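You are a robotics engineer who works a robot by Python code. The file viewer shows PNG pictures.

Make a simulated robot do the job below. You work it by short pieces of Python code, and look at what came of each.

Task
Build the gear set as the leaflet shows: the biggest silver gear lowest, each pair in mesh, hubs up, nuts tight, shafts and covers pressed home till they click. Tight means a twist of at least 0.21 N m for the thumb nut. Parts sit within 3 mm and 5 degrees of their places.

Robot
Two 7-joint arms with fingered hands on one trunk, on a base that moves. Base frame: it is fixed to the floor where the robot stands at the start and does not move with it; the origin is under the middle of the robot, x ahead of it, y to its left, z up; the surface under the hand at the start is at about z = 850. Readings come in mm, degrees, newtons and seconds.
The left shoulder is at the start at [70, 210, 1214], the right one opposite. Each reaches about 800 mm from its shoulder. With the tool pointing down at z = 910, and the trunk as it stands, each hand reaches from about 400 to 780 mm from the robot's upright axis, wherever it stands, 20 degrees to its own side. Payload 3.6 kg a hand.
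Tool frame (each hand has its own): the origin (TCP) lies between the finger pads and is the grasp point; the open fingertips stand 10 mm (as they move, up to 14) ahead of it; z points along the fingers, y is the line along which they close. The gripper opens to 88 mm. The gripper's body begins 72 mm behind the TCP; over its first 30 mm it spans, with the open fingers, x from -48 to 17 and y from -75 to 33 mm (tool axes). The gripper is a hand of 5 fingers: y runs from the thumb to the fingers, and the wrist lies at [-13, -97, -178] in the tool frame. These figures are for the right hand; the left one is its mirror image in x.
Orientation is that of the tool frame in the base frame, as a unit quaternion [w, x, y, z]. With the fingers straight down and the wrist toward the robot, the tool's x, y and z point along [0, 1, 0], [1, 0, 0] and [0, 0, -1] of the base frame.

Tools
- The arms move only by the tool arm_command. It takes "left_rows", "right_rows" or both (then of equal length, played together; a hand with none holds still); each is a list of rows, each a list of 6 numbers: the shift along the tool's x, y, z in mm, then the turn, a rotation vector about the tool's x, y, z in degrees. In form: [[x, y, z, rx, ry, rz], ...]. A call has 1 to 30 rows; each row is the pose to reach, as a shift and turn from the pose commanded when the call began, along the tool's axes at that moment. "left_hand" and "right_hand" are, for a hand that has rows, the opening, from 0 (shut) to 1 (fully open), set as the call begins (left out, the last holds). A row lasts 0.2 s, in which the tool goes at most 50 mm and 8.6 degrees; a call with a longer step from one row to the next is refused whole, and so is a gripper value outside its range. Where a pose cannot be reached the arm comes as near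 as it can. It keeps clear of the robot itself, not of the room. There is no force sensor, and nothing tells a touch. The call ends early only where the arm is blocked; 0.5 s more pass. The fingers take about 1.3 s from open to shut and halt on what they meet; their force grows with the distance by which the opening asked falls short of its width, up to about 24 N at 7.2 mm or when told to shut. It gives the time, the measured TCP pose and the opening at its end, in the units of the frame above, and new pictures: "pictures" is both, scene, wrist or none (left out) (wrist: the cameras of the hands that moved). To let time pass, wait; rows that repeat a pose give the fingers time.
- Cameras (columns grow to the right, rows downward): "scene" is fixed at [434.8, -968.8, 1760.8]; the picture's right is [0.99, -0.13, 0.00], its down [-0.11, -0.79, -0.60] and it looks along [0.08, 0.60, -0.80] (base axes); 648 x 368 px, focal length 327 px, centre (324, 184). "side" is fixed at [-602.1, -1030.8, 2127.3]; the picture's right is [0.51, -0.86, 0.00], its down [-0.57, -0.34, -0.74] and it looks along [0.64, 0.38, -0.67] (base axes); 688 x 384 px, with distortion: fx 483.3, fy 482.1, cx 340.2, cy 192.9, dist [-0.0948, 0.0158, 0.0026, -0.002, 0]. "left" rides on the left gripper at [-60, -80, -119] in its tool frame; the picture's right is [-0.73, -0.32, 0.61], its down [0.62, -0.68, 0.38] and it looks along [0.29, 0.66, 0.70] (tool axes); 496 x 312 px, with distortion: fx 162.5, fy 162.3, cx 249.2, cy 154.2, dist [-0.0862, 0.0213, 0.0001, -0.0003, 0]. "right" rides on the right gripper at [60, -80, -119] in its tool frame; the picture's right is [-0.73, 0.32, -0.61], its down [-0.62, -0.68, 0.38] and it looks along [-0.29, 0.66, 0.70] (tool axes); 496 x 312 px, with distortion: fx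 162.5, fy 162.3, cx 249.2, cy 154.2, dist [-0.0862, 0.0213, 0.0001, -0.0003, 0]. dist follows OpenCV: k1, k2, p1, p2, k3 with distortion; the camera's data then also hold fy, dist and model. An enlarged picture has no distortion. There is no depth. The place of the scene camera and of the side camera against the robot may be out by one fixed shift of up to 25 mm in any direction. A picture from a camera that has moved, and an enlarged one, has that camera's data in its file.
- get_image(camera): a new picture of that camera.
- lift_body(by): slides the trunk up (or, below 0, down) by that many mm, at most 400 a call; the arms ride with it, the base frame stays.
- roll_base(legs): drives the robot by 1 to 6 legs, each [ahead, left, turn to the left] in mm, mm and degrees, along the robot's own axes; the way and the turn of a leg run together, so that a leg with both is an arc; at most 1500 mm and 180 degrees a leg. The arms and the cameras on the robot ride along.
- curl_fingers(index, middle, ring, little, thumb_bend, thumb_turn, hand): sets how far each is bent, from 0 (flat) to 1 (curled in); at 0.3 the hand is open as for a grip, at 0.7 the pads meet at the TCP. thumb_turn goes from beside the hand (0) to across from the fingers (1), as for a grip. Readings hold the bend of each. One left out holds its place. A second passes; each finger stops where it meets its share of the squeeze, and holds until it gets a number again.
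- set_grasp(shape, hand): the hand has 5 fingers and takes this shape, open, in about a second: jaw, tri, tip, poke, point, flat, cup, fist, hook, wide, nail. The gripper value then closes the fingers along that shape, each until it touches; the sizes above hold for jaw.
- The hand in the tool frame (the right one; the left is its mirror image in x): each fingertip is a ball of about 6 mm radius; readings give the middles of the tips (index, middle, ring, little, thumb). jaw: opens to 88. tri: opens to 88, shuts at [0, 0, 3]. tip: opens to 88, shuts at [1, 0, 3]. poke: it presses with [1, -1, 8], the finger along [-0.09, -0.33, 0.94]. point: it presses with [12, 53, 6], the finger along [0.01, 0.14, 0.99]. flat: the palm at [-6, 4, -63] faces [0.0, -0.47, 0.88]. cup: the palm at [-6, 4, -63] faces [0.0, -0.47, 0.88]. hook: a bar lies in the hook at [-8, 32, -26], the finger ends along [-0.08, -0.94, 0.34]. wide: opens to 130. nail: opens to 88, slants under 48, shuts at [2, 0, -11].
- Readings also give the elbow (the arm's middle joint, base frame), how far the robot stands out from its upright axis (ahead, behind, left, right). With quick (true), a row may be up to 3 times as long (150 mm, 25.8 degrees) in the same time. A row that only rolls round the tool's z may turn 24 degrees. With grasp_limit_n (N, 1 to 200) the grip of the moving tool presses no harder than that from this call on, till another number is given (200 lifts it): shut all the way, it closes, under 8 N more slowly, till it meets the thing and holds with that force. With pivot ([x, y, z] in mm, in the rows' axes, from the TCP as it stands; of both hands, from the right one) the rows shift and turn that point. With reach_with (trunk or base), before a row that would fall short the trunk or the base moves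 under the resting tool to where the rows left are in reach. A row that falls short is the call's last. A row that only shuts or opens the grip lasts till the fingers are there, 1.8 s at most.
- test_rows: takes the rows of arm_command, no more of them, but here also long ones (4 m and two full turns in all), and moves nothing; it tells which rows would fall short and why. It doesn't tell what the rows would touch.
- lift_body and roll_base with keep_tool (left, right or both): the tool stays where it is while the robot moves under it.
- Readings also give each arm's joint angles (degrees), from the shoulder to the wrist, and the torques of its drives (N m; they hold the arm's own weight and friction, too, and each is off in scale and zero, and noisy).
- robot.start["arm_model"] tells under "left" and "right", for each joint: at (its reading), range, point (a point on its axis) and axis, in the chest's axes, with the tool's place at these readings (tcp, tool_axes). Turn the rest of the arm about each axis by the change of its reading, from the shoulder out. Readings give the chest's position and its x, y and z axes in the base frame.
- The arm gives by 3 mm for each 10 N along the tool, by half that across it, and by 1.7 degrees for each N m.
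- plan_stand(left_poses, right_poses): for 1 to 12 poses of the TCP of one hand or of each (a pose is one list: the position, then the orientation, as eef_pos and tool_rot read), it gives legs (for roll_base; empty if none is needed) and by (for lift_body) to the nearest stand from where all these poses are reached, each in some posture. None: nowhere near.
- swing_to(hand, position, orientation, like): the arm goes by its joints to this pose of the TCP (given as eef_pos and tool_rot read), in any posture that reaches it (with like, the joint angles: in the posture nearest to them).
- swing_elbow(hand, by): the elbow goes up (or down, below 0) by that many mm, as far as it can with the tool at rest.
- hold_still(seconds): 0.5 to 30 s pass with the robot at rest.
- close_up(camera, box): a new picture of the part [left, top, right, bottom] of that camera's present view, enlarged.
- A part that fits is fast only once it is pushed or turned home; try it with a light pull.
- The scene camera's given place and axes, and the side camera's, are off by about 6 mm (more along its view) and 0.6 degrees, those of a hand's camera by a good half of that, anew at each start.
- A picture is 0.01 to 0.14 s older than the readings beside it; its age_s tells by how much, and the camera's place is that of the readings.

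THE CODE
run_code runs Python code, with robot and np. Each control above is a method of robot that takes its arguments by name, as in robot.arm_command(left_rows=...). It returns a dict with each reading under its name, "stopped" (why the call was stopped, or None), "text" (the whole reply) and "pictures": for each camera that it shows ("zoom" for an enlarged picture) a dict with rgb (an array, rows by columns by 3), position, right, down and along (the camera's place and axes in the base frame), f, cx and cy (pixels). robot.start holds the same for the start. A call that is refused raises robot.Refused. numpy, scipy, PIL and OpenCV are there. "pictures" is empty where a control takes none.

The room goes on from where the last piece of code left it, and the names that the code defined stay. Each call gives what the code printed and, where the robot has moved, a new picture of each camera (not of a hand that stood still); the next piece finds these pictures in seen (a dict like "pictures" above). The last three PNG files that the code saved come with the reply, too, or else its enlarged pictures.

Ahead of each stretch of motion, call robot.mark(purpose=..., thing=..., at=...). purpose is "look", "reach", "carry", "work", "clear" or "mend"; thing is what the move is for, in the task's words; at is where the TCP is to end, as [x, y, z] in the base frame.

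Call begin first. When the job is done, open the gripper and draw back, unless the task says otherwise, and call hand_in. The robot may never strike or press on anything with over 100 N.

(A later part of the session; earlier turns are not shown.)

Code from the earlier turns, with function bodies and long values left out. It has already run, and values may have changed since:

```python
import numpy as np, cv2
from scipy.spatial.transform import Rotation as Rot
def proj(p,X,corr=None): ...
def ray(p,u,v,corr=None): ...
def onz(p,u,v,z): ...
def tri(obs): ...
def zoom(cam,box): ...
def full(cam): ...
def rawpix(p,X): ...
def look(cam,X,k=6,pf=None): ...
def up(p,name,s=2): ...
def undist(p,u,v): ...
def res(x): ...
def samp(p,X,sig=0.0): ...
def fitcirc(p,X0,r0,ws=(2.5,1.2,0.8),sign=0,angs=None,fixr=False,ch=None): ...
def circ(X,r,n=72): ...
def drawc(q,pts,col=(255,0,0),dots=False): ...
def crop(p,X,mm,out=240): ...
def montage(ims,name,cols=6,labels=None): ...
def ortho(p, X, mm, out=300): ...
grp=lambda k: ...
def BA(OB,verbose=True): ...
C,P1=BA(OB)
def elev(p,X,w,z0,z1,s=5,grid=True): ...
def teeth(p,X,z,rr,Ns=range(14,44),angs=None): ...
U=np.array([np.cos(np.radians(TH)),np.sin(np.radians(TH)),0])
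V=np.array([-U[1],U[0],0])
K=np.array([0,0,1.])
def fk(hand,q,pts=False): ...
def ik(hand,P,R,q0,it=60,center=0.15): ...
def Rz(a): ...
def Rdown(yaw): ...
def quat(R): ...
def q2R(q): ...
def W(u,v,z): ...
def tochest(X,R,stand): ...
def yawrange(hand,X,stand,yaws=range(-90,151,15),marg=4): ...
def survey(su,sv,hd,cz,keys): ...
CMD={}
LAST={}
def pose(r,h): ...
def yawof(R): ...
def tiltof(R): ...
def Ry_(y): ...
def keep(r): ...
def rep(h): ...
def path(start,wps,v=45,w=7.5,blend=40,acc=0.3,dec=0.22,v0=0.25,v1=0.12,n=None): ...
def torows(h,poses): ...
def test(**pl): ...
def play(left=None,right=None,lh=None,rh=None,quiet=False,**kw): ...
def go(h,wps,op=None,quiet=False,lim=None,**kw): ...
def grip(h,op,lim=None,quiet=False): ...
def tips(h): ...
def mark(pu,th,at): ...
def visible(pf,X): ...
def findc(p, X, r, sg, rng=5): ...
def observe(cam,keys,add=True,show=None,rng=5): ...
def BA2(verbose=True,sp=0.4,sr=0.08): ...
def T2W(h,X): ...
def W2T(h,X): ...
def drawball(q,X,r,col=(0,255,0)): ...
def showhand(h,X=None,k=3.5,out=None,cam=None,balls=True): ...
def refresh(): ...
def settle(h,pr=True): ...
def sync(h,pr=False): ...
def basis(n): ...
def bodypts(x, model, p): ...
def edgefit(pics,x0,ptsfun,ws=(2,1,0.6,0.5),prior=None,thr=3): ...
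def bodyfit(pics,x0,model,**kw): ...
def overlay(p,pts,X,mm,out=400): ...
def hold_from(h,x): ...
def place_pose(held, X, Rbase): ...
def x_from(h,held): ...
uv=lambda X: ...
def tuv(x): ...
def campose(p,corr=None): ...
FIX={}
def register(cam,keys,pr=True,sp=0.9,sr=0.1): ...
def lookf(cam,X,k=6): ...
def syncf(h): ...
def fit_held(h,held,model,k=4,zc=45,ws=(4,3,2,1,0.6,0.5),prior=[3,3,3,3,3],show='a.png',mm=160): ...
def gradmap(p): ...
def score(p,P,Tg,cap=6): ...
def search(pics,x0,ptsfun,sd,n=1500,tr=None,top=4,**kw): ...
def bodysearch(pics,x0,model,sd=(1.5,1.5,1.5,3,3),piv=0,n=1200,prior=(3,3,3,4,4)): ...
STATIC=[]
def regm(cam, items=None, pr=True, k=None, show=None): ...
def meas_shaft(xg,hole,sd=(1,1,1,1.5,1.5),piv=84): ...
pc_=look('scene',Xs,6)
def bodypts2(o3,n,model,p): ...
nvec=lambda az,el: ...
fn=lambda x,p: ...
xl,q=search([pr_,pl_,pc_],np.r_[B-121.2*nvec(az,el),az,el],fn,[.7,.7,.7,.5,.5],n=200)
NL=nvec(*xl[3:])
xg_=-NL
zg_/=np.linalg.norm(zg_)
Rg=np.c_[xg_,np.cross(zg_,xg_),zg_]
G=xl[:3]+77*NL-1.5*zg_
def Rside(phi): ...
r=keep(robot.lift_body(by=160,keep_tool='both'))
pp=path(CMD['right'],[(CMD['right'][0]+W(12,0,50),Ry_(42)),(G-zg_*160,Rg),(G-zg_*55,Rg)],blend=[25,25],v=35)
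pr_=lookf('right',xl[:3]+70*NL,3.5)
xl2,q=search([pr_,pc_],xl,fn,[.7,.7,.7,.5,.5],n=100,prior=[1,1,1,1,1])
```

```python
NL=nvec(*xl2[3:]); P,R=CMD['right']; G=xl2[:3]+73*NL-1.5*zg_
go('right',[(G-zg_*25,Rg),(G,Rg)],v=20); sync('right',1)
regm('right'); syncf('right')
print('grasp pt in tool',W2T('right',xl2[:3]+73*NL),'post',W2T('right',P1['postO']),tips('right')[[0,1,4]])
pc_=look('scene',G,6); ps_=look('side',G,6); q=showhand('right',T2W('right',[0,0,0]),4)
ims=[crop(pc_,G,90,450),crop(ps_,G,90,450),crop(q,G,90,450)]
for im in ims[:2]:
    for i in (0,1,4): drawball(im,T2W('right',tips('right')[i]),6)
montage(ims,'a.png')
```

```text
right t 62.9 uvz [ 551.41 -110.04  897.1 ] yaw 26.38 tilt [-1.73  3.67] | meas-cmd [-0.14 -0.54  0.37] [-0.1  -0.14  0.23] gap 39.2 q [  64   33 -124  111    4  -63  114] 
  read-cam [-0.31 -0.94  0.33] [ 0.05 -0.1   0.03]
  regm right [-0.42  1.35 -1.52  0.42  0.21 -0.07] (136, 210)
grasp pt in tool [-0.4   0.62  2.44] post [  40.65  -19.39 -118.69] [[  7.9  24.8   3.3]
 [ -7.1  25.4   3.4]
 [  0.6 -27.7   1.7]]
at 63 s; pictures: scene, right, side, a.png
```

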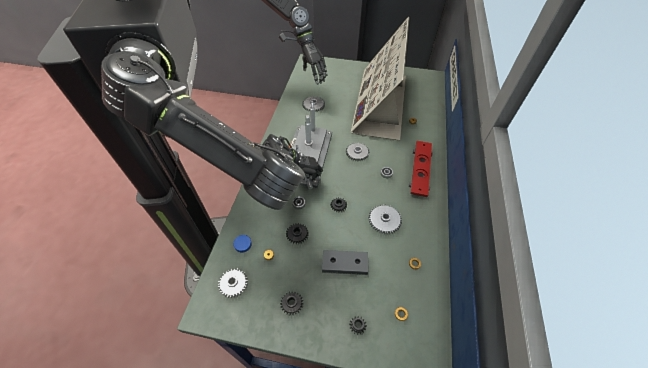

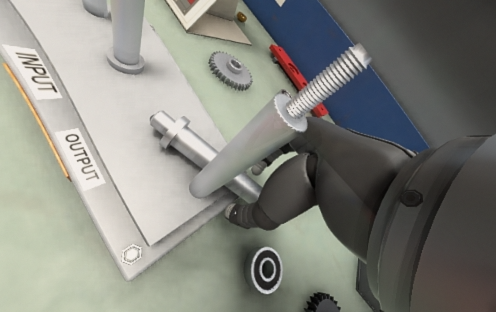

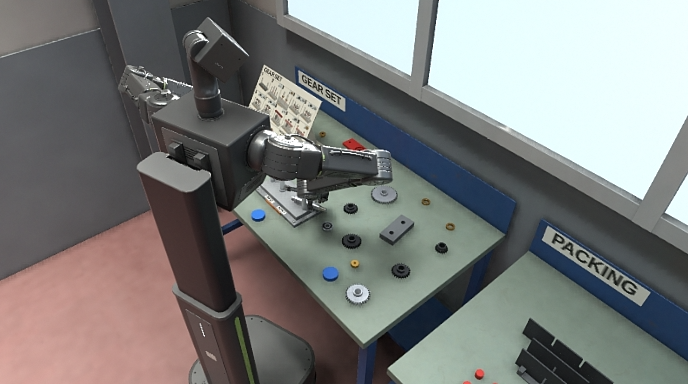

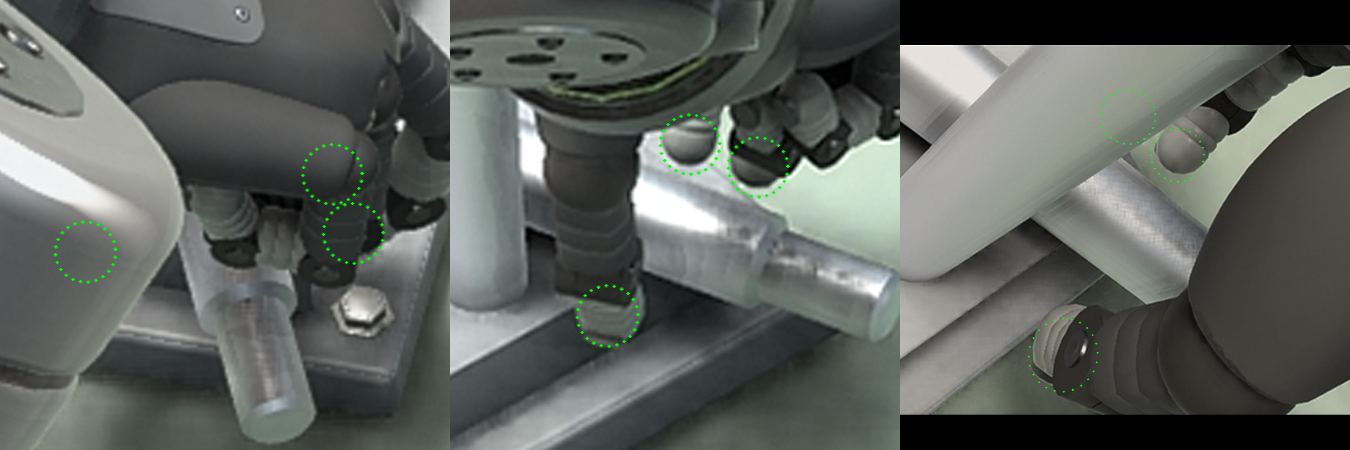

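```python
P,R=CMD['right']; G=T2W('right',[0,0.8,1.0])
play(right=[(G,R)],quiet=True,rh=0.36)
grip('right',0,lim=15); print(tips('right')[[0,1,4]],LAST['right_bend'])
go('right',[(G-zg_*22-xg_*2,R)],v=10); sync('right',1); print(tips('right')[[0,1,4]],LAST['right_bend'],LAST['right_joint torques'])
regm('right'); regm('left'); syncf('right')
xg=np.r_[xl2[:3]-zg_*22-xg_*2,xl2[3:]]; pics=[lookf('right',xg[:3]+50*NL,3.5),look('side',xg[:3]+50*NL,6),look('scene',xg[:3]+50*NL,6),lookf('left',xg[:3]+30*NL,5)]
xl3,q=search(pics,xg,fn,[1.5,1.5,2,2,2],n=500,prior=[3,3,3,3,3]); n3=nvec(*xl3[3:]); print(uv(xl3),xl3[3:],q)
HELD=(W2T('right',xl3[:3]),n3@pose(LAST,'right')[1]); print(HELD,HELD[0]+73*HELD[1])
montage([overlay(p,fn(xl3,p)[0],xl3[:3]+50*n3,190,400) for p in pics],'a.png')
```

```text
right t 65.6 uvz [ 552.47 -109.45  895.5 ] yaw 26.38 tilt [-1.73  3.67] | meas-cmd [ 0.95 -0.39 -1.21] [-0.06  0.33 -0.16] gap 13.9 q [  64   33 -124  111    3  -63  114] 
[[  8.2  12.8   4.2]
 [ -8.6  14.5   3.1]
 [ -1.  -13.3   1.3]] [0.62, 0.63, 0.99, 1.0, 0.63, 1.0]
right t 67.4 uvz [ 553.68 -113.47  918.  ] yaw 25.90 tilt [-1.71  3.67] | meas-cmd [ 0.57 -1.17 -0.5 ] [-0.07  0.35 -0.64] gap 13.5 q [  67   34 -124  115    6  -65  113] 
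  read-cam [-0.89 -1.93 -0.11] [-0.21 -0.   -0.04]
[[  8.2  12.8   4.2]
 [ -8.6  14.5   3.1]
 [ -1.  -13.3   1.3]] [0.63, 0.64, 1.0, 1.0, 0.63, 1.0] [11.29, 1.66, 5.28, 3.72, -0.81, -0.29, 0.11]
  regm right [-0.59  0.54 -0.55 -0.06  0.23  0.07] (174, 210)
  regm left [ 0.52 -1.09 -1.27 -0.19  0.17 -0.01] (341, 462)
[522.33 -47.78 919.66] [-62.28  -2.23] (152, 1060)
(array([71.62, -0.48,  3.71]), array([-1.  ,  0.03, -0.03])) [-1.29  2.01  1.29]
at 67 s; pictures: scene, right, side, a.png
```

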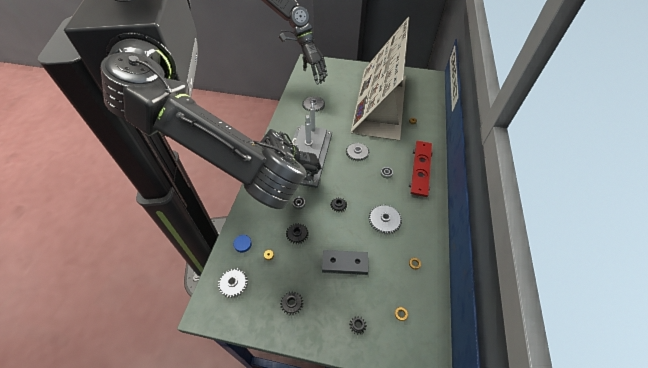

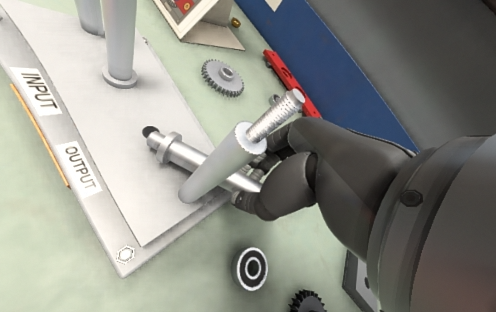

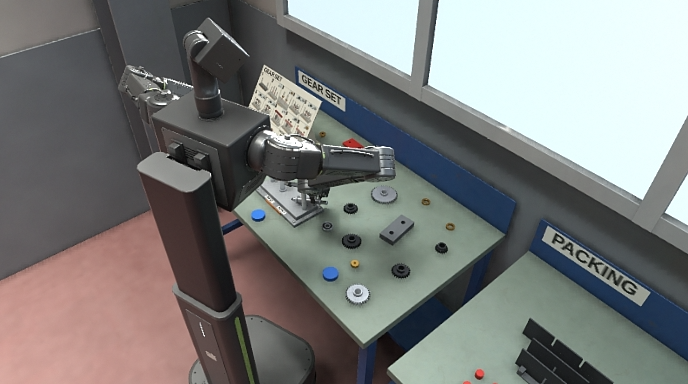

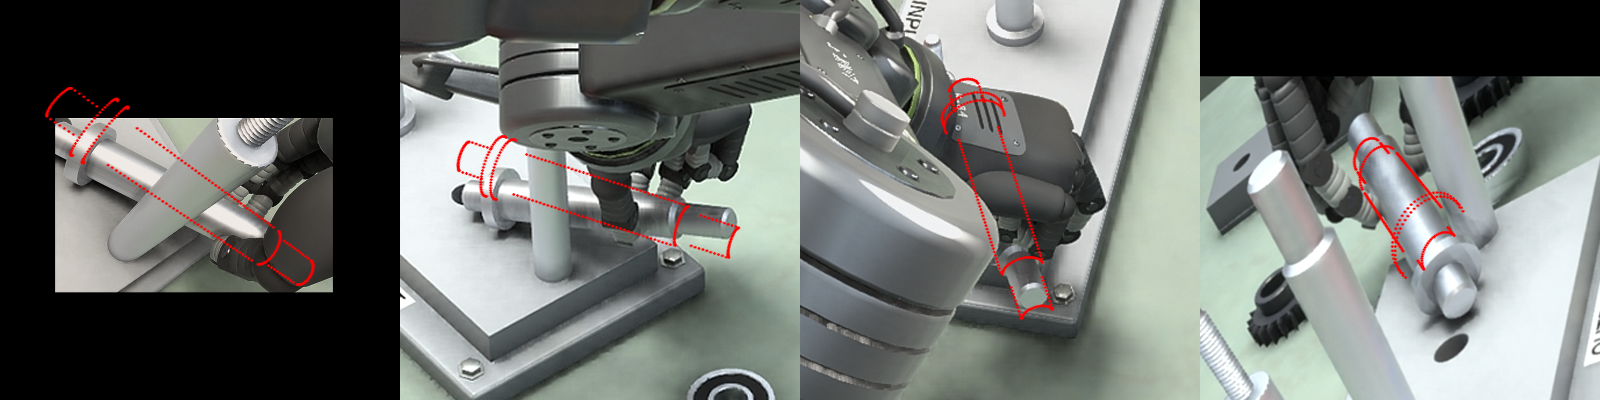

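```python
xg=np.r_[xl2[:3]+W(3,-3,0),-63,13]
xl3,q=search(pics,xg,fn,[2,2,1.5,2,2],n=900,prior=[3,3,3,3,3]); n3=nvec(*xl3[3:]); print(uv(xl3),xl3[3:],q)
HELD=(W2T('right',xl3[:3]),n3@pose(LAST,'right')[1]); print(HELD,HELD[0]+73*HELD[1])
t=tips('right')[[0,1,4]]; d=t-HELD[0]; hh=d@HELD[1]; print('tip h',hh,'offsets',d-hh[:,None]*HELD[1])
montage([overlay(p,fn(xl3,p)[0],xl3[:3]+50*n3,170,400) for p in pics],'a.png')
# volume and centre of mass
seg=[(-23,-5.5,7.5),(-5.5,0,15),(0,94.5,10),(94.5,121.2,7.5)]; vol=[np.pi*r*r*(b-a) for a,b,r in seg]; print(sum(vol),sum(v*(a+b)/2 for v,(a,b,r) in zip(vol,seg))/sum(vol))
```

```text
[521.6  -48.66 901.65] [-62.49  12.56] (384, 1060)
(array([69.85, -1.57, 21.64]), array([-0.96,  0.03, -0.29])) [-0.04  0.65  0.68]
tip h [64.47 80.92 73.31] offsets [[  0.08  12.41   1.07]
 [ -0.97  13.6    4.69]
 [ -0.66 -13.96   0.71]]
41386.55622022854 44.866438941076005
at 67 s; pictures: a.png
```

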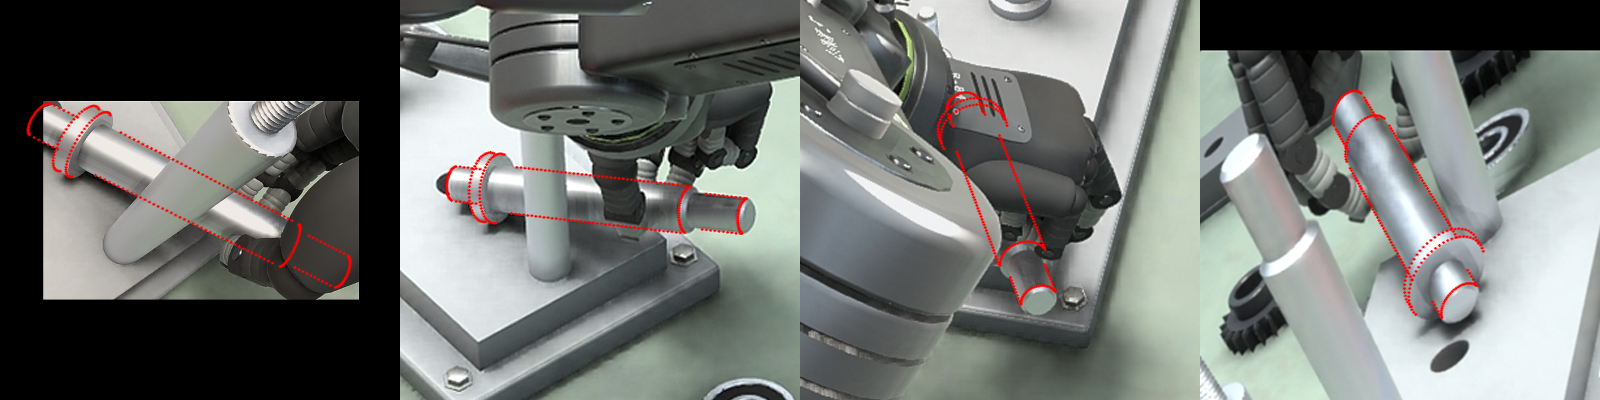

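```python
def Rlie(az,el):
    x=-nvec(az,el); z=-K+(K@x)*x; z/=np.linalg.norm(z); return np.c_[x,np.cross(z,x),z]
Nt=nvec(-56,-4.6); Ct=np.r_[(xl3[:3]+9*nvec(-56,0))[:2],900.5]; Rt=Rlie(-56,-4.6); Gt=Ct+72.8*Nt-1.2*Rt[:,2]+0.5*Rt[:,1]
print(uv(Gt),uv(CMD['right'][0]),(np.r_[P1['postO'][:2],900]-Gt)@Rt)
mark('mend','shaft',Gt)
go('right',[(Gt+[0,0,7],Rt),(Gt,Rt)],v=7,w=2,blend=4); sync('right',1); print(tips('right')[[0,1,4]])
def meas_lie(xg,sd=[1.5,1.5,1,2,1.5],n=500):
    regm('right'); regm('left'); syncf('right'); N=nvec(*xg[3:])
    pics=[lookf('right',xg[:3]+50*N,3.2),look('side',xg[:3]+50*N,6),look('scene',xg[:3]+50*N,6),lookf('left',xg[:3]+30*N,5)]
    x,q=search(pics,xg,fn,sd,n=n,prior=[3,3,3,3,3]); n3=nvec(*x[3:]); H=(W2T('right',x[:3]),n3@pose(LAST,'right')[1]); print(uv(x),x[3:],q,H)
    t=tips('right')[[0,1,4]]; d=t-H[0]; hh=d@H[1]; print('tip h',hh,'offsets',(d-hh[:,None]*H[1]).round(1).tolist())
    montage([overlay(p,fn(x,p)[0],x[:3]+50*n3,170,400) for p in pics],'a.png'); return x,H
xl4,HELD=meas_lie(np.r_[Ct,-56,-4.6])
```

```text
[ 567.68 -116.08  895.86] [ 553.92 -112.15  918.2 ] [ 49.78 -26.16  -0.15]
right t 69.8 uvz [ 568.03 -116.25  895.7 ] yaw 34.12 tilt [-2.59  3.86] | meas-cmd [ 0.35 -0.16 -0.16] [0.06 0.01 0.12] gap 13.8 q [  65   37 -123  109    2  -52  106] 
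  read-cam [ 0.31 -1.42  1.62] [-0.19 -0.07 -0.09]
[[  6.1  12.9   3.7]
 [ -8.6  14.5   3.1]
 [  0.3 -14.4   2.1]]
  regm right [ 1.65  0.89 -1.39  0.6   0.17 -0.07] (123, 210)
  regm left [ 0.42 -1.03 -1.23 -0.16  0.18 -0.  ] (353, 462)
[526.92 -56.42 901.01] [-55.07  -4.83] (374, 1060) (array([72.37, -0.92,  1.48]), array([-1.  ,  0.01, -0.  ]))
tip h [66.35 81.06 71.98] offsets [[0.1, 13.4, 2.3], [0.1, 14.9, 1.7], [-0.1, -13.9, 0.7]]
at 70 s; pictures: scene, right, side, a.png
```

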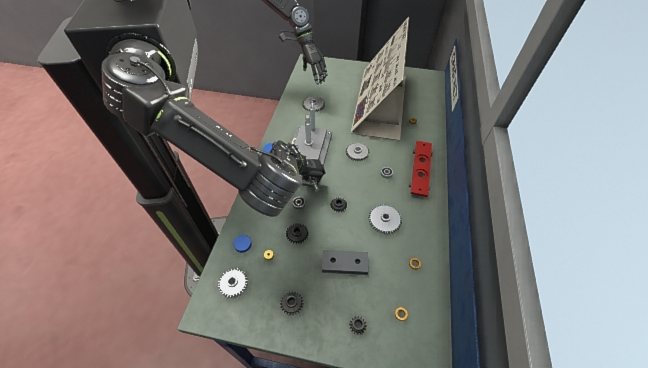

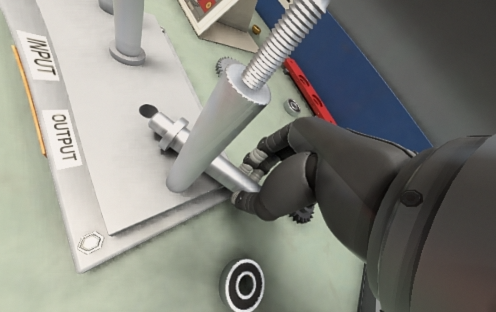

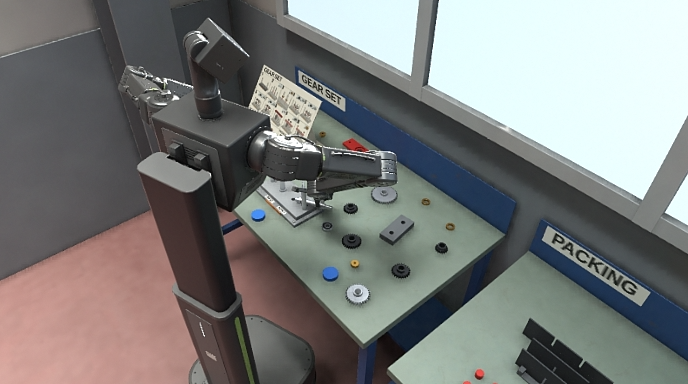

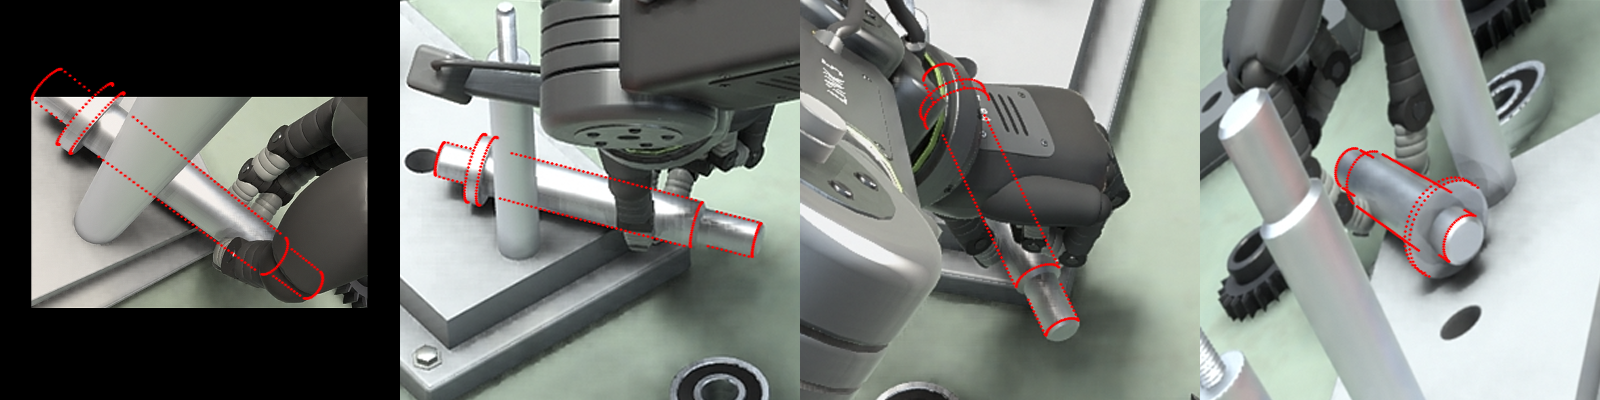

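```python
P,R=CMD['right']
grip('right',0.33,quiet=True)
G=T2W('right',[21,0,0.2])
go('right',[(G,R)],v=9); print(tips('right')[[0,1,4]])
xl4,HELD=meas_lie(xl4,sd=[1,1,.5,1.5,.5],n=200); print('post',W2T('right',np.r_[P1['postO'][:2],900]))
```

```text
right t 72.9 uvz [ 556.71 -100.73  894.5 ] yaw 34.12 tilt [-2.59  3.86] | meas-cmd [ 0.62 -1.76 -2.2 ] [-0.49  0.31 -0.4 ] gap 28.3 q [  64   34 -122  109    3  -56  106] 
[[  6.5  20.1   4.1]
 [ -8.   20.5   3.2]
 [ -0.8 -21.7   2.8]]
  regm right [ 0.12 -0.23 -0.77  0.3   0.7   0.12] (122, 210)
  regm left [ 0.62 -1.24 -1.22 -0.2   0.17 -0.03] (328, 462)
[526.09 -57.14 900.91] [-54.75  -5.1 ] (422, 1060) (array([52.65, -0.63, -0.35]), array([-1.  ,  0.02,  0.01]))
tip h [46.63 61.13 53.01] offsets [[0.5, 19.7, 3.9], [0.5, 19.8, 2.9], [-0.5, -22.2, 2.6]]
post [ 30.13 -25.25  -1.45]
at 73 s; pictures: scene, right, side, a.png
```

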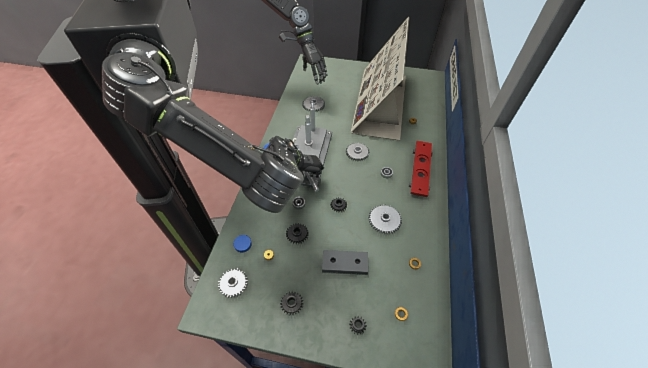

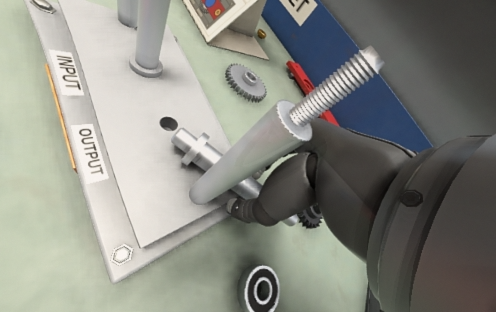

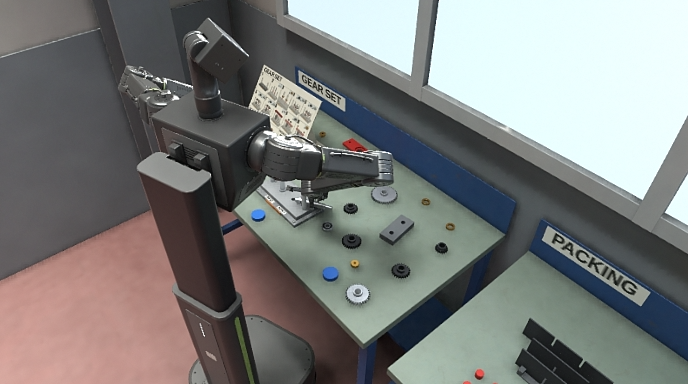

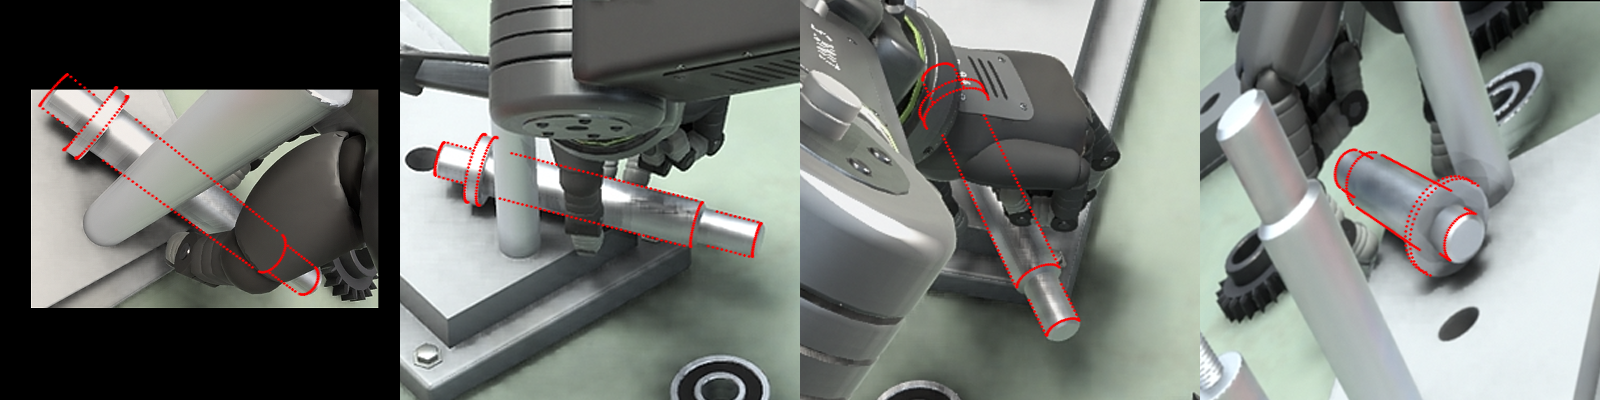

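```python
P,R=CMD['right']; G=T2W('right',[0.5,0,-1.2])
play(right=[(G,R)],quiet=True)
grip('right',0,lim=18); print(tips('right')[[0,1,4]])
D=-R[:,2]*25-R[:,0]*5+R[:,1]*4
go('right',[(G+D,R)],v=12); sync('right',1)
xl5,HELD=meas_lie(np.r_[xl4[:3]+D,xl4[3:]],sd=[1.5,1.5,3,2,3],n=600)
```

```text
right t 75.1 uvz [ 554.99 -100.39  896.4 ] yaw 34.12 tilt [-2.59  3.86] | meas-cmd [-0.72 -0.43 -1.3 ] [-0.18  0.58  0.18] gap 12.8 q [  64   34 -122  110    3  -56  106] 
[[  6.9  12.8   3.1]
 [ -8.3  13.1   3.3]
 [  0.5 -13.6   2.2]]
right t 76.6 uvz [ 562.38 -103.29  922.  ] yaw 34.12 tilt [-2.59  3.86] | meas-cmd [-0.31  0.33 -0.28] [-0.18  0.58  0.18] gap 12.2 q [  68   36 -122  114    6  -56  105] 
  read-cam [-0.62  0.08  0.83] [-0.01  0.    0.05]
  regm right [-0.4   0.16 -1.   -0.1  -0.09  0.08] (280, 462)
  regm left [ 0.35 -0.8  -1.12 -0.14  0.19  0.  ] (333, 462)
[531.61 -61.18 924.07] [-54.26  -3.12] (408, 1060) (array([52.06, -1.24,  1.6 ]), array([-1.  ,  0.03, -0.03]))
tip h [44.51 60.69 51.53] offsets [[0.3, 13.3, 3.3], [0.3, 12.5, 3.4], [-0.5, -14.1, 1.5]]
at 77 s; pictures: scene, right, side, a.png
```

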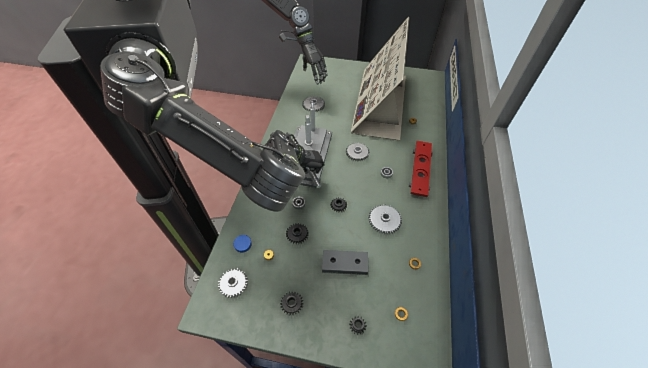

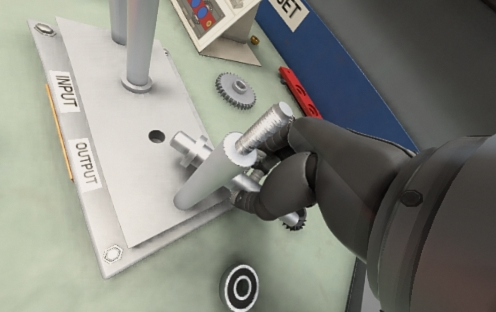

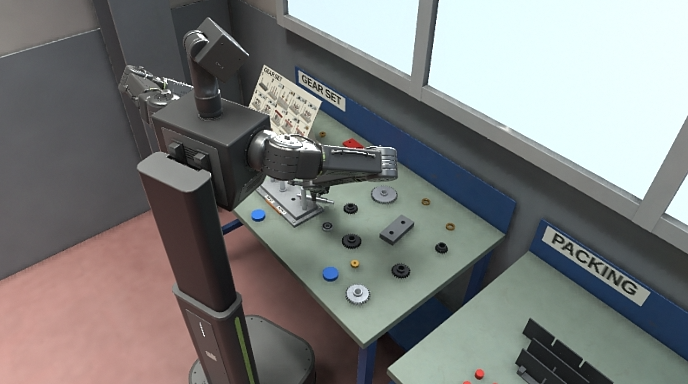

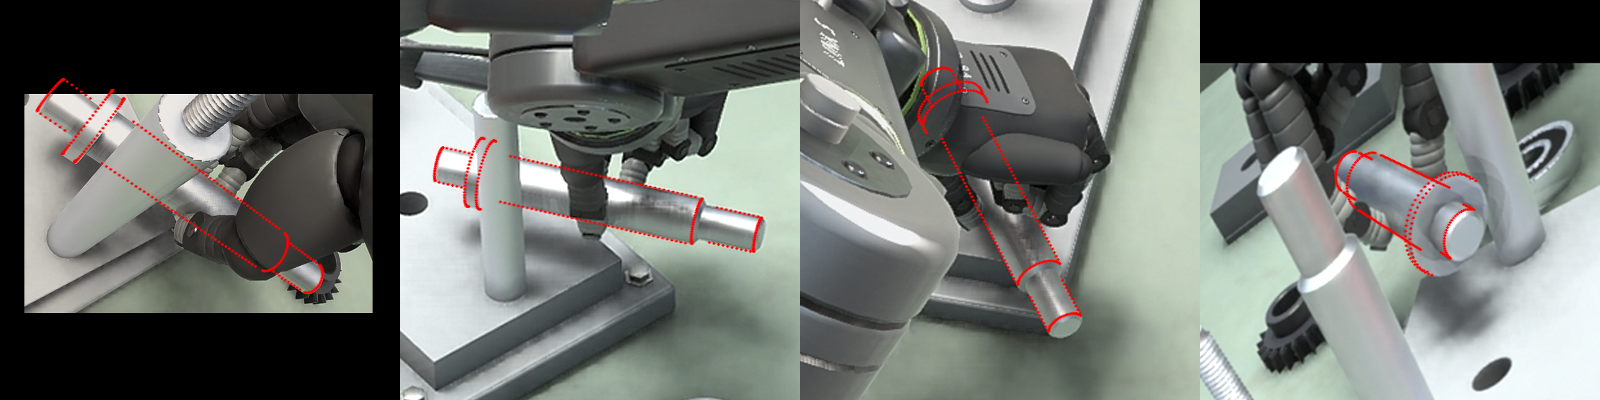

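```python
P,R=CMD['right']
Rs=Rside(18); end=place_pose(HELD,P1['holeO']+[0,0,23+10],Rs); print(uv(end[0]),uv(end[1][:,2]))
top=(np.r_[end[0][:2],1110],end[1])
pA=path(CMD['right'],[(P+W(35,-25,130),R),top,end],blend=[40,20])
print(len(pA)); r=robot.test_rows(right_rows=torows('right',pA[::2]+[pA[-1]])); print(r['text'][:700])
```

```text
[518.29 -19.97 970.91] [ 0.95  0.31 -0.03]
24
every row is in reach
right fingertips at the last pose, as now bent (base frame): [[485.0, -178.0, 963.0], [485.0, -179.0, 979.0], [428.0, -196.0, 993.0], [424.0, -196.0, 1003.0], [484.0, -205.0, 971.0]]
at 77 s; pictures: scene, side
```

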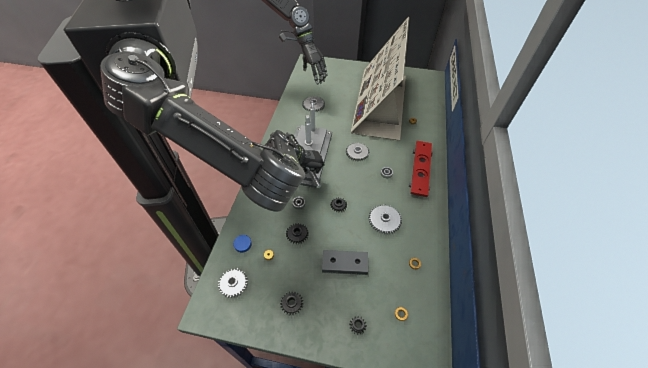

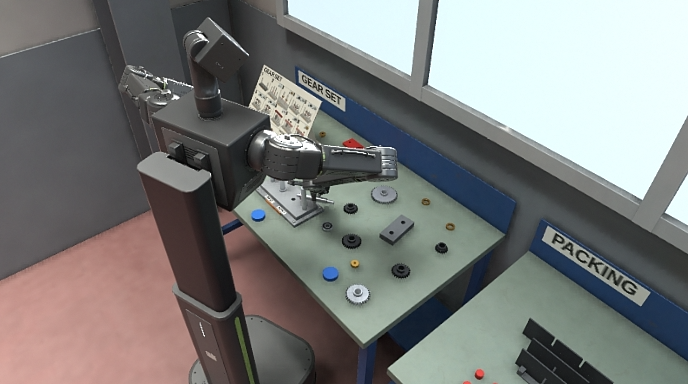

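```python
lib9=r'''
def seg(a,b,r0,r1,n=5): t=np.linspace(0,1,n)[:,None]; return np.c_[np.array(a)*(1-t)+np.array(b)*t,r0*(1-t)+r1*t]
def handpts(h,gap):
    y=gap/2+7
    S=[seg([63,-86,-126],[63,-86,-126],20,20,1),seg([60,-85,-128],[5,-85,-150],10,10),seg([0,-y,2],[1,-y/2-22,-35],6,10),seg([1,-y/2-22,-35],[0,-50,-72],11,18,4),
       seg([-12.6,-64,-134],[-12.6,-97,-178],40,55,3),seg([-21,-6,-47],[-23,25,-33],7,8,3),seg([-31,-7,-52],[-38,22,-42],7,8,3),seg([-23,25,-33],[-23,22,-72],8,9,3),seg([-38,22,-42],[-39,18,-75],8,9,3)]
    for x in(7,-7.5): S+=[seg([x,y,3],[x*1.2,y*0.7+19,-25],6,8,4),seg([x*1.2,y*0.7+19,-25],[x*1.2,24,-70],8,9,4)]
    for x in(-35,-15,4): S+=[seg([x,15,-80],[x,-50,-100],13,14,5)]
    S=np.concatenate(S)
    if h=='left': S[:,0]*=-1
    return S
OBST={}
def clear(h,poses,gap=30,extra=None,skip=(),pr=True,start=True):
    S=handpts(h,gap); nh=len(S)
    if extra is not None: S=np.r_[S,extra]
    ps=([CMD[h]] if start else [])+list(poses); D=[]
    for (p,R),(p2,R2) in zip(ps[:-1],ps[1:]):
        rv=Rot.from_matrix(R2@R.T).as_rotvec(); D+=[(p+(p2-p)*t,Rot.from_rotvec(rv*t).as_matrix()@R) for t in(.25,.5,.75,1)]
    X=np.array([S[:,:3]@R.T+p for p,R in D]); out={}
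    for k,o in OBST.items():
        if k in skip: continue
        if o[0]=='cyl': dr=np.hypot(X[...,0]-o[1][0],X[...,1]-o[1][1])-o[2]; dz=X[...,2]-o[3]; d=np.where((dr<0)&(dz<0),np.maximum(dr,dz),np.hypot(np.maximum(dr,0),np.maximum(dz,0)))
        elif o[0]=='box':
            Y=np.stack([X@U,X@V,X[...,2]],-1); e=np.maximum(np.array(o[1])-Y,Y-np.array(o[2])); d=np.linalg.norm(np.maximum(e,0),axis=-1)+np.minimum(e.max(-1),0)
        else:
            Y=np.stack([X@U,X@V,X[...,2]],-1); d=o[1](Y)
        d=d-S[:,3]; i,j=np.unravel_index(d.argmin(),d.shape); out[k]=(round(float(d.min()),1),int(i//4),'held' if j>=nh else S[j,:3].round().astype(int).tolist())
    if pr: print('clear:',sorted(out.items(),key=lambda t:t[1][0])[:5])
    return out
def leaf(Y):
    # wedge: board from (654,852) to (803,1117), back at u=847; v 170..594
    n=np.array([-265,149.]); n/=np.linalg.norm(n)
    e=np.stack([(Y[...,0]-654)*n[0]+(Y[...,2]-852)*n[1],Y[...,0]-np.where(Y[...,2]<858,847,806+41*np.clip((1050-Y[...,2])/200,0,1)),Y[...,2]-1118,170-Y[...,1],Y[...,1]-594],-1)
    return np.linalg.norm(np.maximum(e,0),axis=-1)+np.minimum(e.max(-1),0)
'''
open('lib9.py','w').write(lib9); exec(lib9)
for k in('postI','postO'): OBST[k]=('cyl',P1[k],9,991); OBST[k+'stud']=('cyl',P1[k],4,1019)
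OBST['shI']=('cyl',P1['holeI'],10,1013); OBST['plate']=('box',[469,-106,0],[568,137,886]); OBST['flange']=('box',[453,-121,0],[584,152,868]); OBST['table']=('box',[328,-635,800],[1020,665,851.7])
OBST['wall']=('box',[1020,-700,0],[1200,700,1400]); OBST['leaf']=('fn',leaf); OBST['holder']=('box',[655,-402,0],[795,-338,877])
ex=np.r_[seg(HELD[0]-23*HELD[1],HELD[0]+121*HELD[1],9,9,15),seg(HELD[0],HELD[0],15,15,1)]
clear('right',pA,12,ex); clear('right',[end,(end[0]-[0,0,28],end[1])],12,start=False)
```

```text
clear: [('plate', (0.8, 23, 'held')), ('postO', (6.9, 1, 'held')), ('postOstud', (11.9, 1, 'held')), ('flange', (18.8, 23, 'held')), ('table', (35.1, 23, 'held'))]
clear: [('table', (9.2, 0, [63, -86, -126])), ('postO', (17.7, 0, [1, -36, -47])), ('flange', (17.7, 0, [63, -86, -126])), ('postOstud', (22.7, 0, [1, -36, -47])), ('plate', (37.1, 0, [63, -86, -126]))]
at 77 s; pictures: none, as the robot has not moved
```

```python
mark('mend','shaft',end[0])
play(right=pA); sync('right',1); print(tips('right')[[0,1,4]])
def meas_side(hole,sd=(1.5,1.5,1.5,3,3),n=900):
    regm('right'); regm('left'); syncf('right'); xg=x_from('right',HELD)
    pics=[lookf('right',xg[:3]+[0,0,20],2.6),lookf('left',xg[:3]+[0,0,30],4.5),look('scene',xg[:3]+[0,0,50],6)]
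    M=[('c',0,14.9,(-100,100)),('c',-5.5,15,(-80,80)),('s',6,90,10),('c',93.2,10,(-80,80)),('s',100,119,7.5),('s',-20,-11,7.5),('c',-21.3,7.5,(-70,70))]
    x,q=bodysearch(pics,xg,M,piv=52,sd=sd,n=n); nn=bodypts(x,M,pics[0])[2]; H=hold_from('right',x)
    print('shaft',uv(x),'tilt',tuv(x),q,'foot-hole',uv(x[:3]-23*nn-hole),'held',H,H[0]+52*H[1])
    montage([overlay(p,bodypts(x,M,p)[0],x[:3]+[0,0,35],170,450) for p in pics],'a.png'); return x,H
x2,H2=meas_side(P1['holeO'])
```

```text
right t 82.6 uvz [517.92 -19.63 971.8 ] yaw 108.49 tilt [54.3  18.21] | meas-cmd [-0.37  0.35  0.89] [-0.01  0.1   0.52] gap 11.0 q [ 24  30 -96  99 -84 -54  29] 
  read-cam [ 0.15 -1.75  1.04] [-0.07 -0.03  0.02]
[[  7.2  12.2   3.5]
 [ -8.3  13.1   3.3]
 [ -1.  -13.9   2.4]]
  regm right [-2.61 -0.56  0.38 -0.08 -0.02 -0.03] (271, 672)
  regm left [ 0.12 -0.92 -1.02 -0.12  0.2   0.06] (324, 462)
shaft [522.5 -17.5 916.5] tilt [-2.16 -0.55] (289, 678) foot-hole [5.06 2.32 7.7 ] held (array([52.02, -2.49,  4.52]), array([-1.  ,  0.04, -0.07])) [ 0.17 -0.67  0.94]
at 83 s; pictures: scene, right, side, a.png
```

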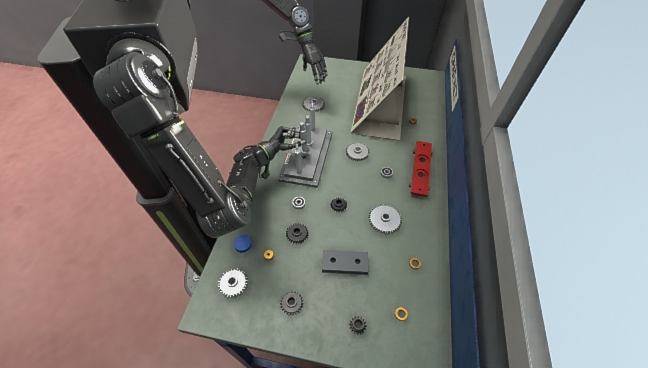

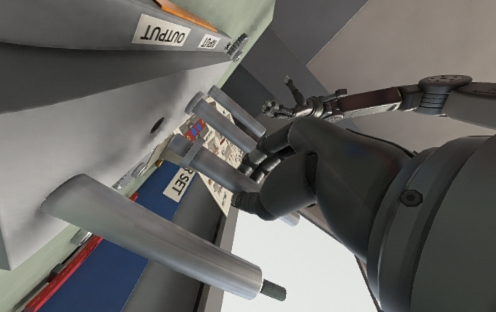

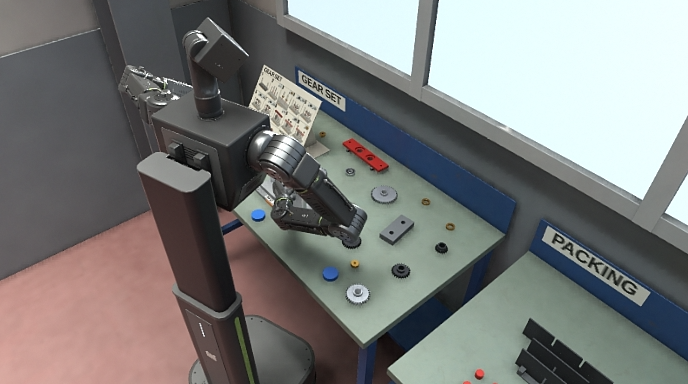

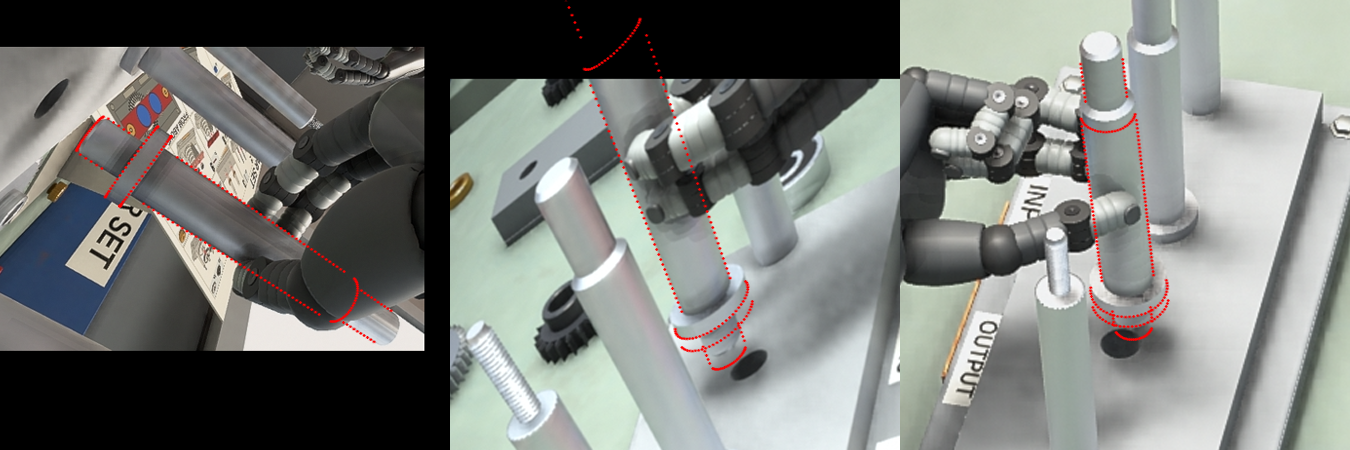

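```python
HOLE=[('c',0,7.95,(-180,180))]*3
ST2=STATIC+[(P1['holeO'],HOLE,0)]
def meas_side(hole,items,sd=(1,1,1.5,2,2),n=500):
    FIX.pop('right',None); P,R=settle('right',False); xg=x_from('right',HELD)
    M=[('c',0,14.9,(-100,100)),('c',-5.5,15,(-80,80)),('s',6,90,10),('c',93.2,10,(-80,80)),('s',100,119,7.5),('s',-20,-11,7.5),('c',-21.3,7.5,(-70,70))]
    pr_=look('right',xg[:3]+[0,0,20],2.6); xr,q=bodysearch([pr_],xg,M,piv=52,sd=sd,n=n); H=hold_from('right',xr); print('held',H,H[0]+52*H[1],q)
    regm('left',items); regm('scene',items,k=6)
    pics=[lookf('left',xr[:3]+[0,0,30],4.5),lookf('scene',xr[:3]+[0,0,50],6)]
    x,q=bodysearch(pics,xr,M,piv=52,sd=(1,1,1.5,.3,.3),n=300,prior=(3,3,3,1,1)); nn=bodypts(x,M,pics[0])[2]
    print('shaft',uv(x),'tilt',tuv(x),q,'foot-hole',uv(x[:3]-23*nn-hole),'vs right',uv(x-xr),tuv(x-xr))
    P=P+x[:3]-xr[:3]; CMD['right']=(P,R); LAST['right_eef_pos']=list(P)
    montage([overlay(pr_,bodypts(xr,M,pr_)[0],xr[:3]+[0,0,35],170,450)]+[overlay(p,bodypts(x,M,p)[0],x[:3]+[0,0,25],130,450) for p in pics],'a.png'); return x,H
HELD=H2
x2,HELD=meas_side(P1['holeO'],ST2)
```

```text
held (array([51.64, -3.38,  2.96]), array([-1.  ,  0.02, -0.09])) [-0.12 -2.29 -1.92] (120, 226)
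  regm left [ 0.64 -0.62 -1.01 -0.07  0.13 -0.01] (489, 642)
  regm scene [ 0.39 -0.26 -1.26 -0.03 -0.02 -0.01] (553, 852)
shaft [522.35 -17.69 922.21] tilt [-2.12 -0.67] (248, 452) foot-hole [ 4.89  2.17 13.42] vs right [2.72 1.38 3.24] [1.12 1.08]
at 83 s; pictures: a.png
```

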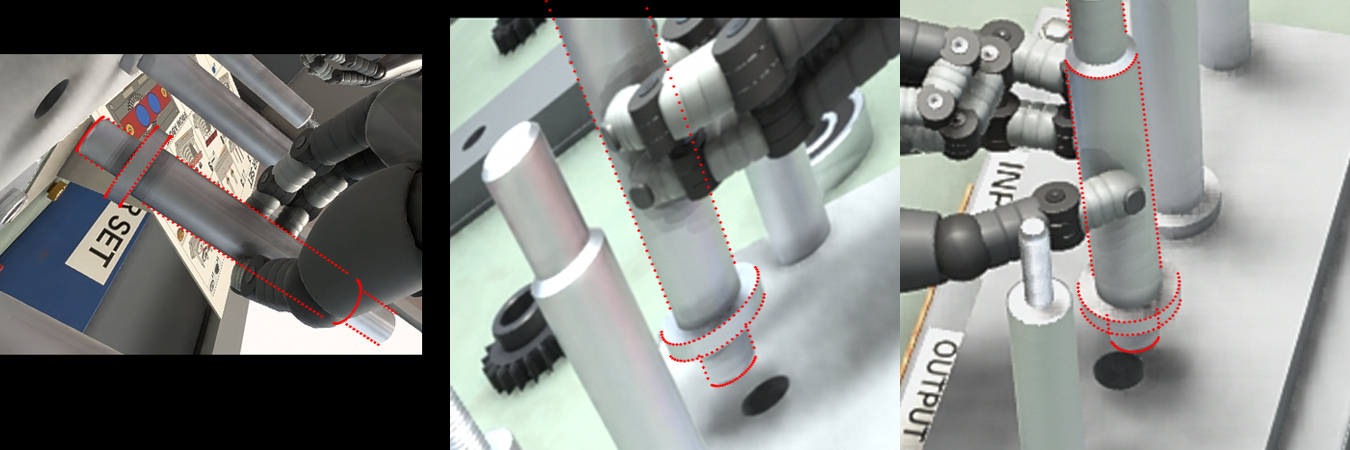

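```python
MS=[('c',0,14.9,(-100,100)),('c',-5.5,15,(-80,80)),('s',6,90,10),('c',93.2,10,(-80,80)),('s',100,119,7.5),('s',-20,-11,7.5),('c',-21.3,7.5,(-70,70))]
def meas_world(xg,hole,items,sd=(1.2,1.2,1.2,1,1)):
    regm('left',items); regm('scene',items,k=6)
    pics=[lookf('left',xg[:3]+[0,0,30],4.5),lookf('scene',xg[:3]+[0,0,50],6)]
    x,q=bodysearch(pics,xg,MS,piv=52,sd=sd,n=400); nn=bodypts(x,MS,pics[0])[2]
    print('shaft',uv(x),'tilt',tuv(x),q,'foot-hole',uv(x[:3]-23*nn-hole))
    montage([overlay(p,bodypts(x,MS,p)[0],x[:3]+[0,0,25],130,450) for p in pics],'a.png'); return x
HELD=hold_from('right',x2); c=place_pose(HELD,P1['holeO']+[0,0,23+3],CMD['right'][1])
go('right',[c],v=5,w=1.2)
x2=meas_world(np.r_[P1['holeO']+[0,0,26],0,0],P1['holeO'],STATIC); print(tips('right')[[0,1,4]])
```

```text
right t 84.1 uvz [516.37 -20.92 960.2 ] yaw 108.46 tilt [54.21 18.21] | meas-cmd [-2.02 -3.12 -3.42] [ 0.04 -0.49  0.05] gap 11.3 q [ 24  30 -96  98 -83 -53  30] 
  regm left [ 0.56 -0.94 -1.32 -0.16  0.17 -0.02] (350, 462)
  regm scene [-0.43  1.14  1.31  0.07  0.02 -0.01] (485, 672)
shaft [519.33 -19.14 911.45] tilt [-0.26 -0.57] (228, 452) foot-hole [1.13 0.69 2.64]
[[  7.2  12.2   3.5]
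 [ -8.3  13.1   3.3]
 [ -1.  -13.9   2.4]]
at 84 s; pictures: scene, right, side, a.png
```

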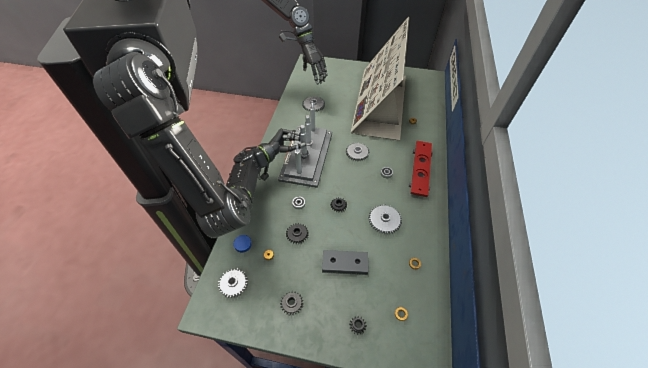

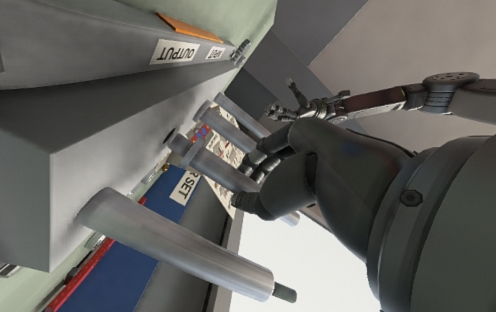

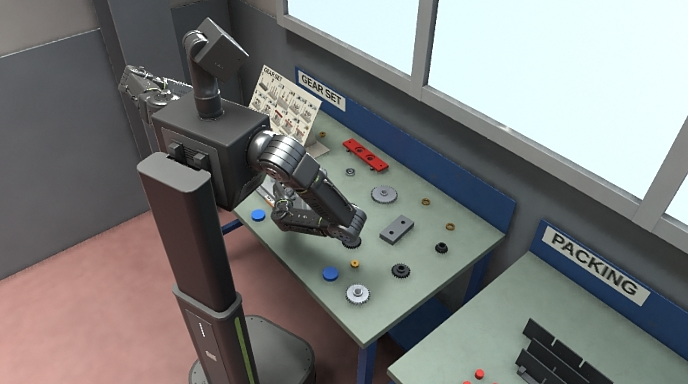

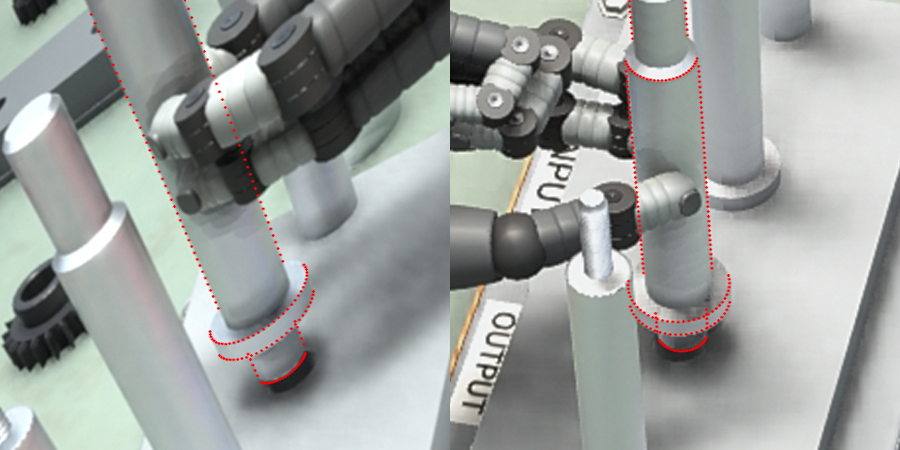

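```python
P,R=CMD['right']; d=W(-1.1,-0.6,0)
mark('work','shaft',P+d-[0,0,20])
play(right=[(P+d-[0,0,z],R) for z in (0.3,1,2.5,5,8,11.5,15,17,18)])
x2=meas_world(np.r_[P1['holeO'][:2],893.5,0,0],P1['holeO'],STATIC,sd=(.7,.7,3,1,1)); print(tips('right')[[0,1,4]],LAST['right_joint torques'])
```

```text
right t 86.1 uvz [515.23 -21.   944.1 ] yaw 108.46 tilt [54.21 18.21] | meas-cmd [-2.05 -2.61 -1.52] [ 0.04 -0.49  0.05] gap 10.8 q [ 23  28 -96  94 -86 -54  34] 
  regm left [ 0.44 -0.81 -1.35 -0.14  0.17  0.02] (353, 462)
  regm scene [-0.38  1.12  1.26  0.07  0.02 -0.02] (501, 672)
shaft [518.24 -19.63 892.86] tilt [-0.27 -1.41] (243, 452) foot-hole [  0.03   0.54 -15.95]
[[  8.4  11.8   4. ]
 [ -8.3  13.1   3.3]
 [  0.6 -13.9   3. ]] [6.06, -0.34, 2.97, 6.42, -0.87, -0.8, 0.01]
at 86 s; pictures: scene, right, side, a.png
```

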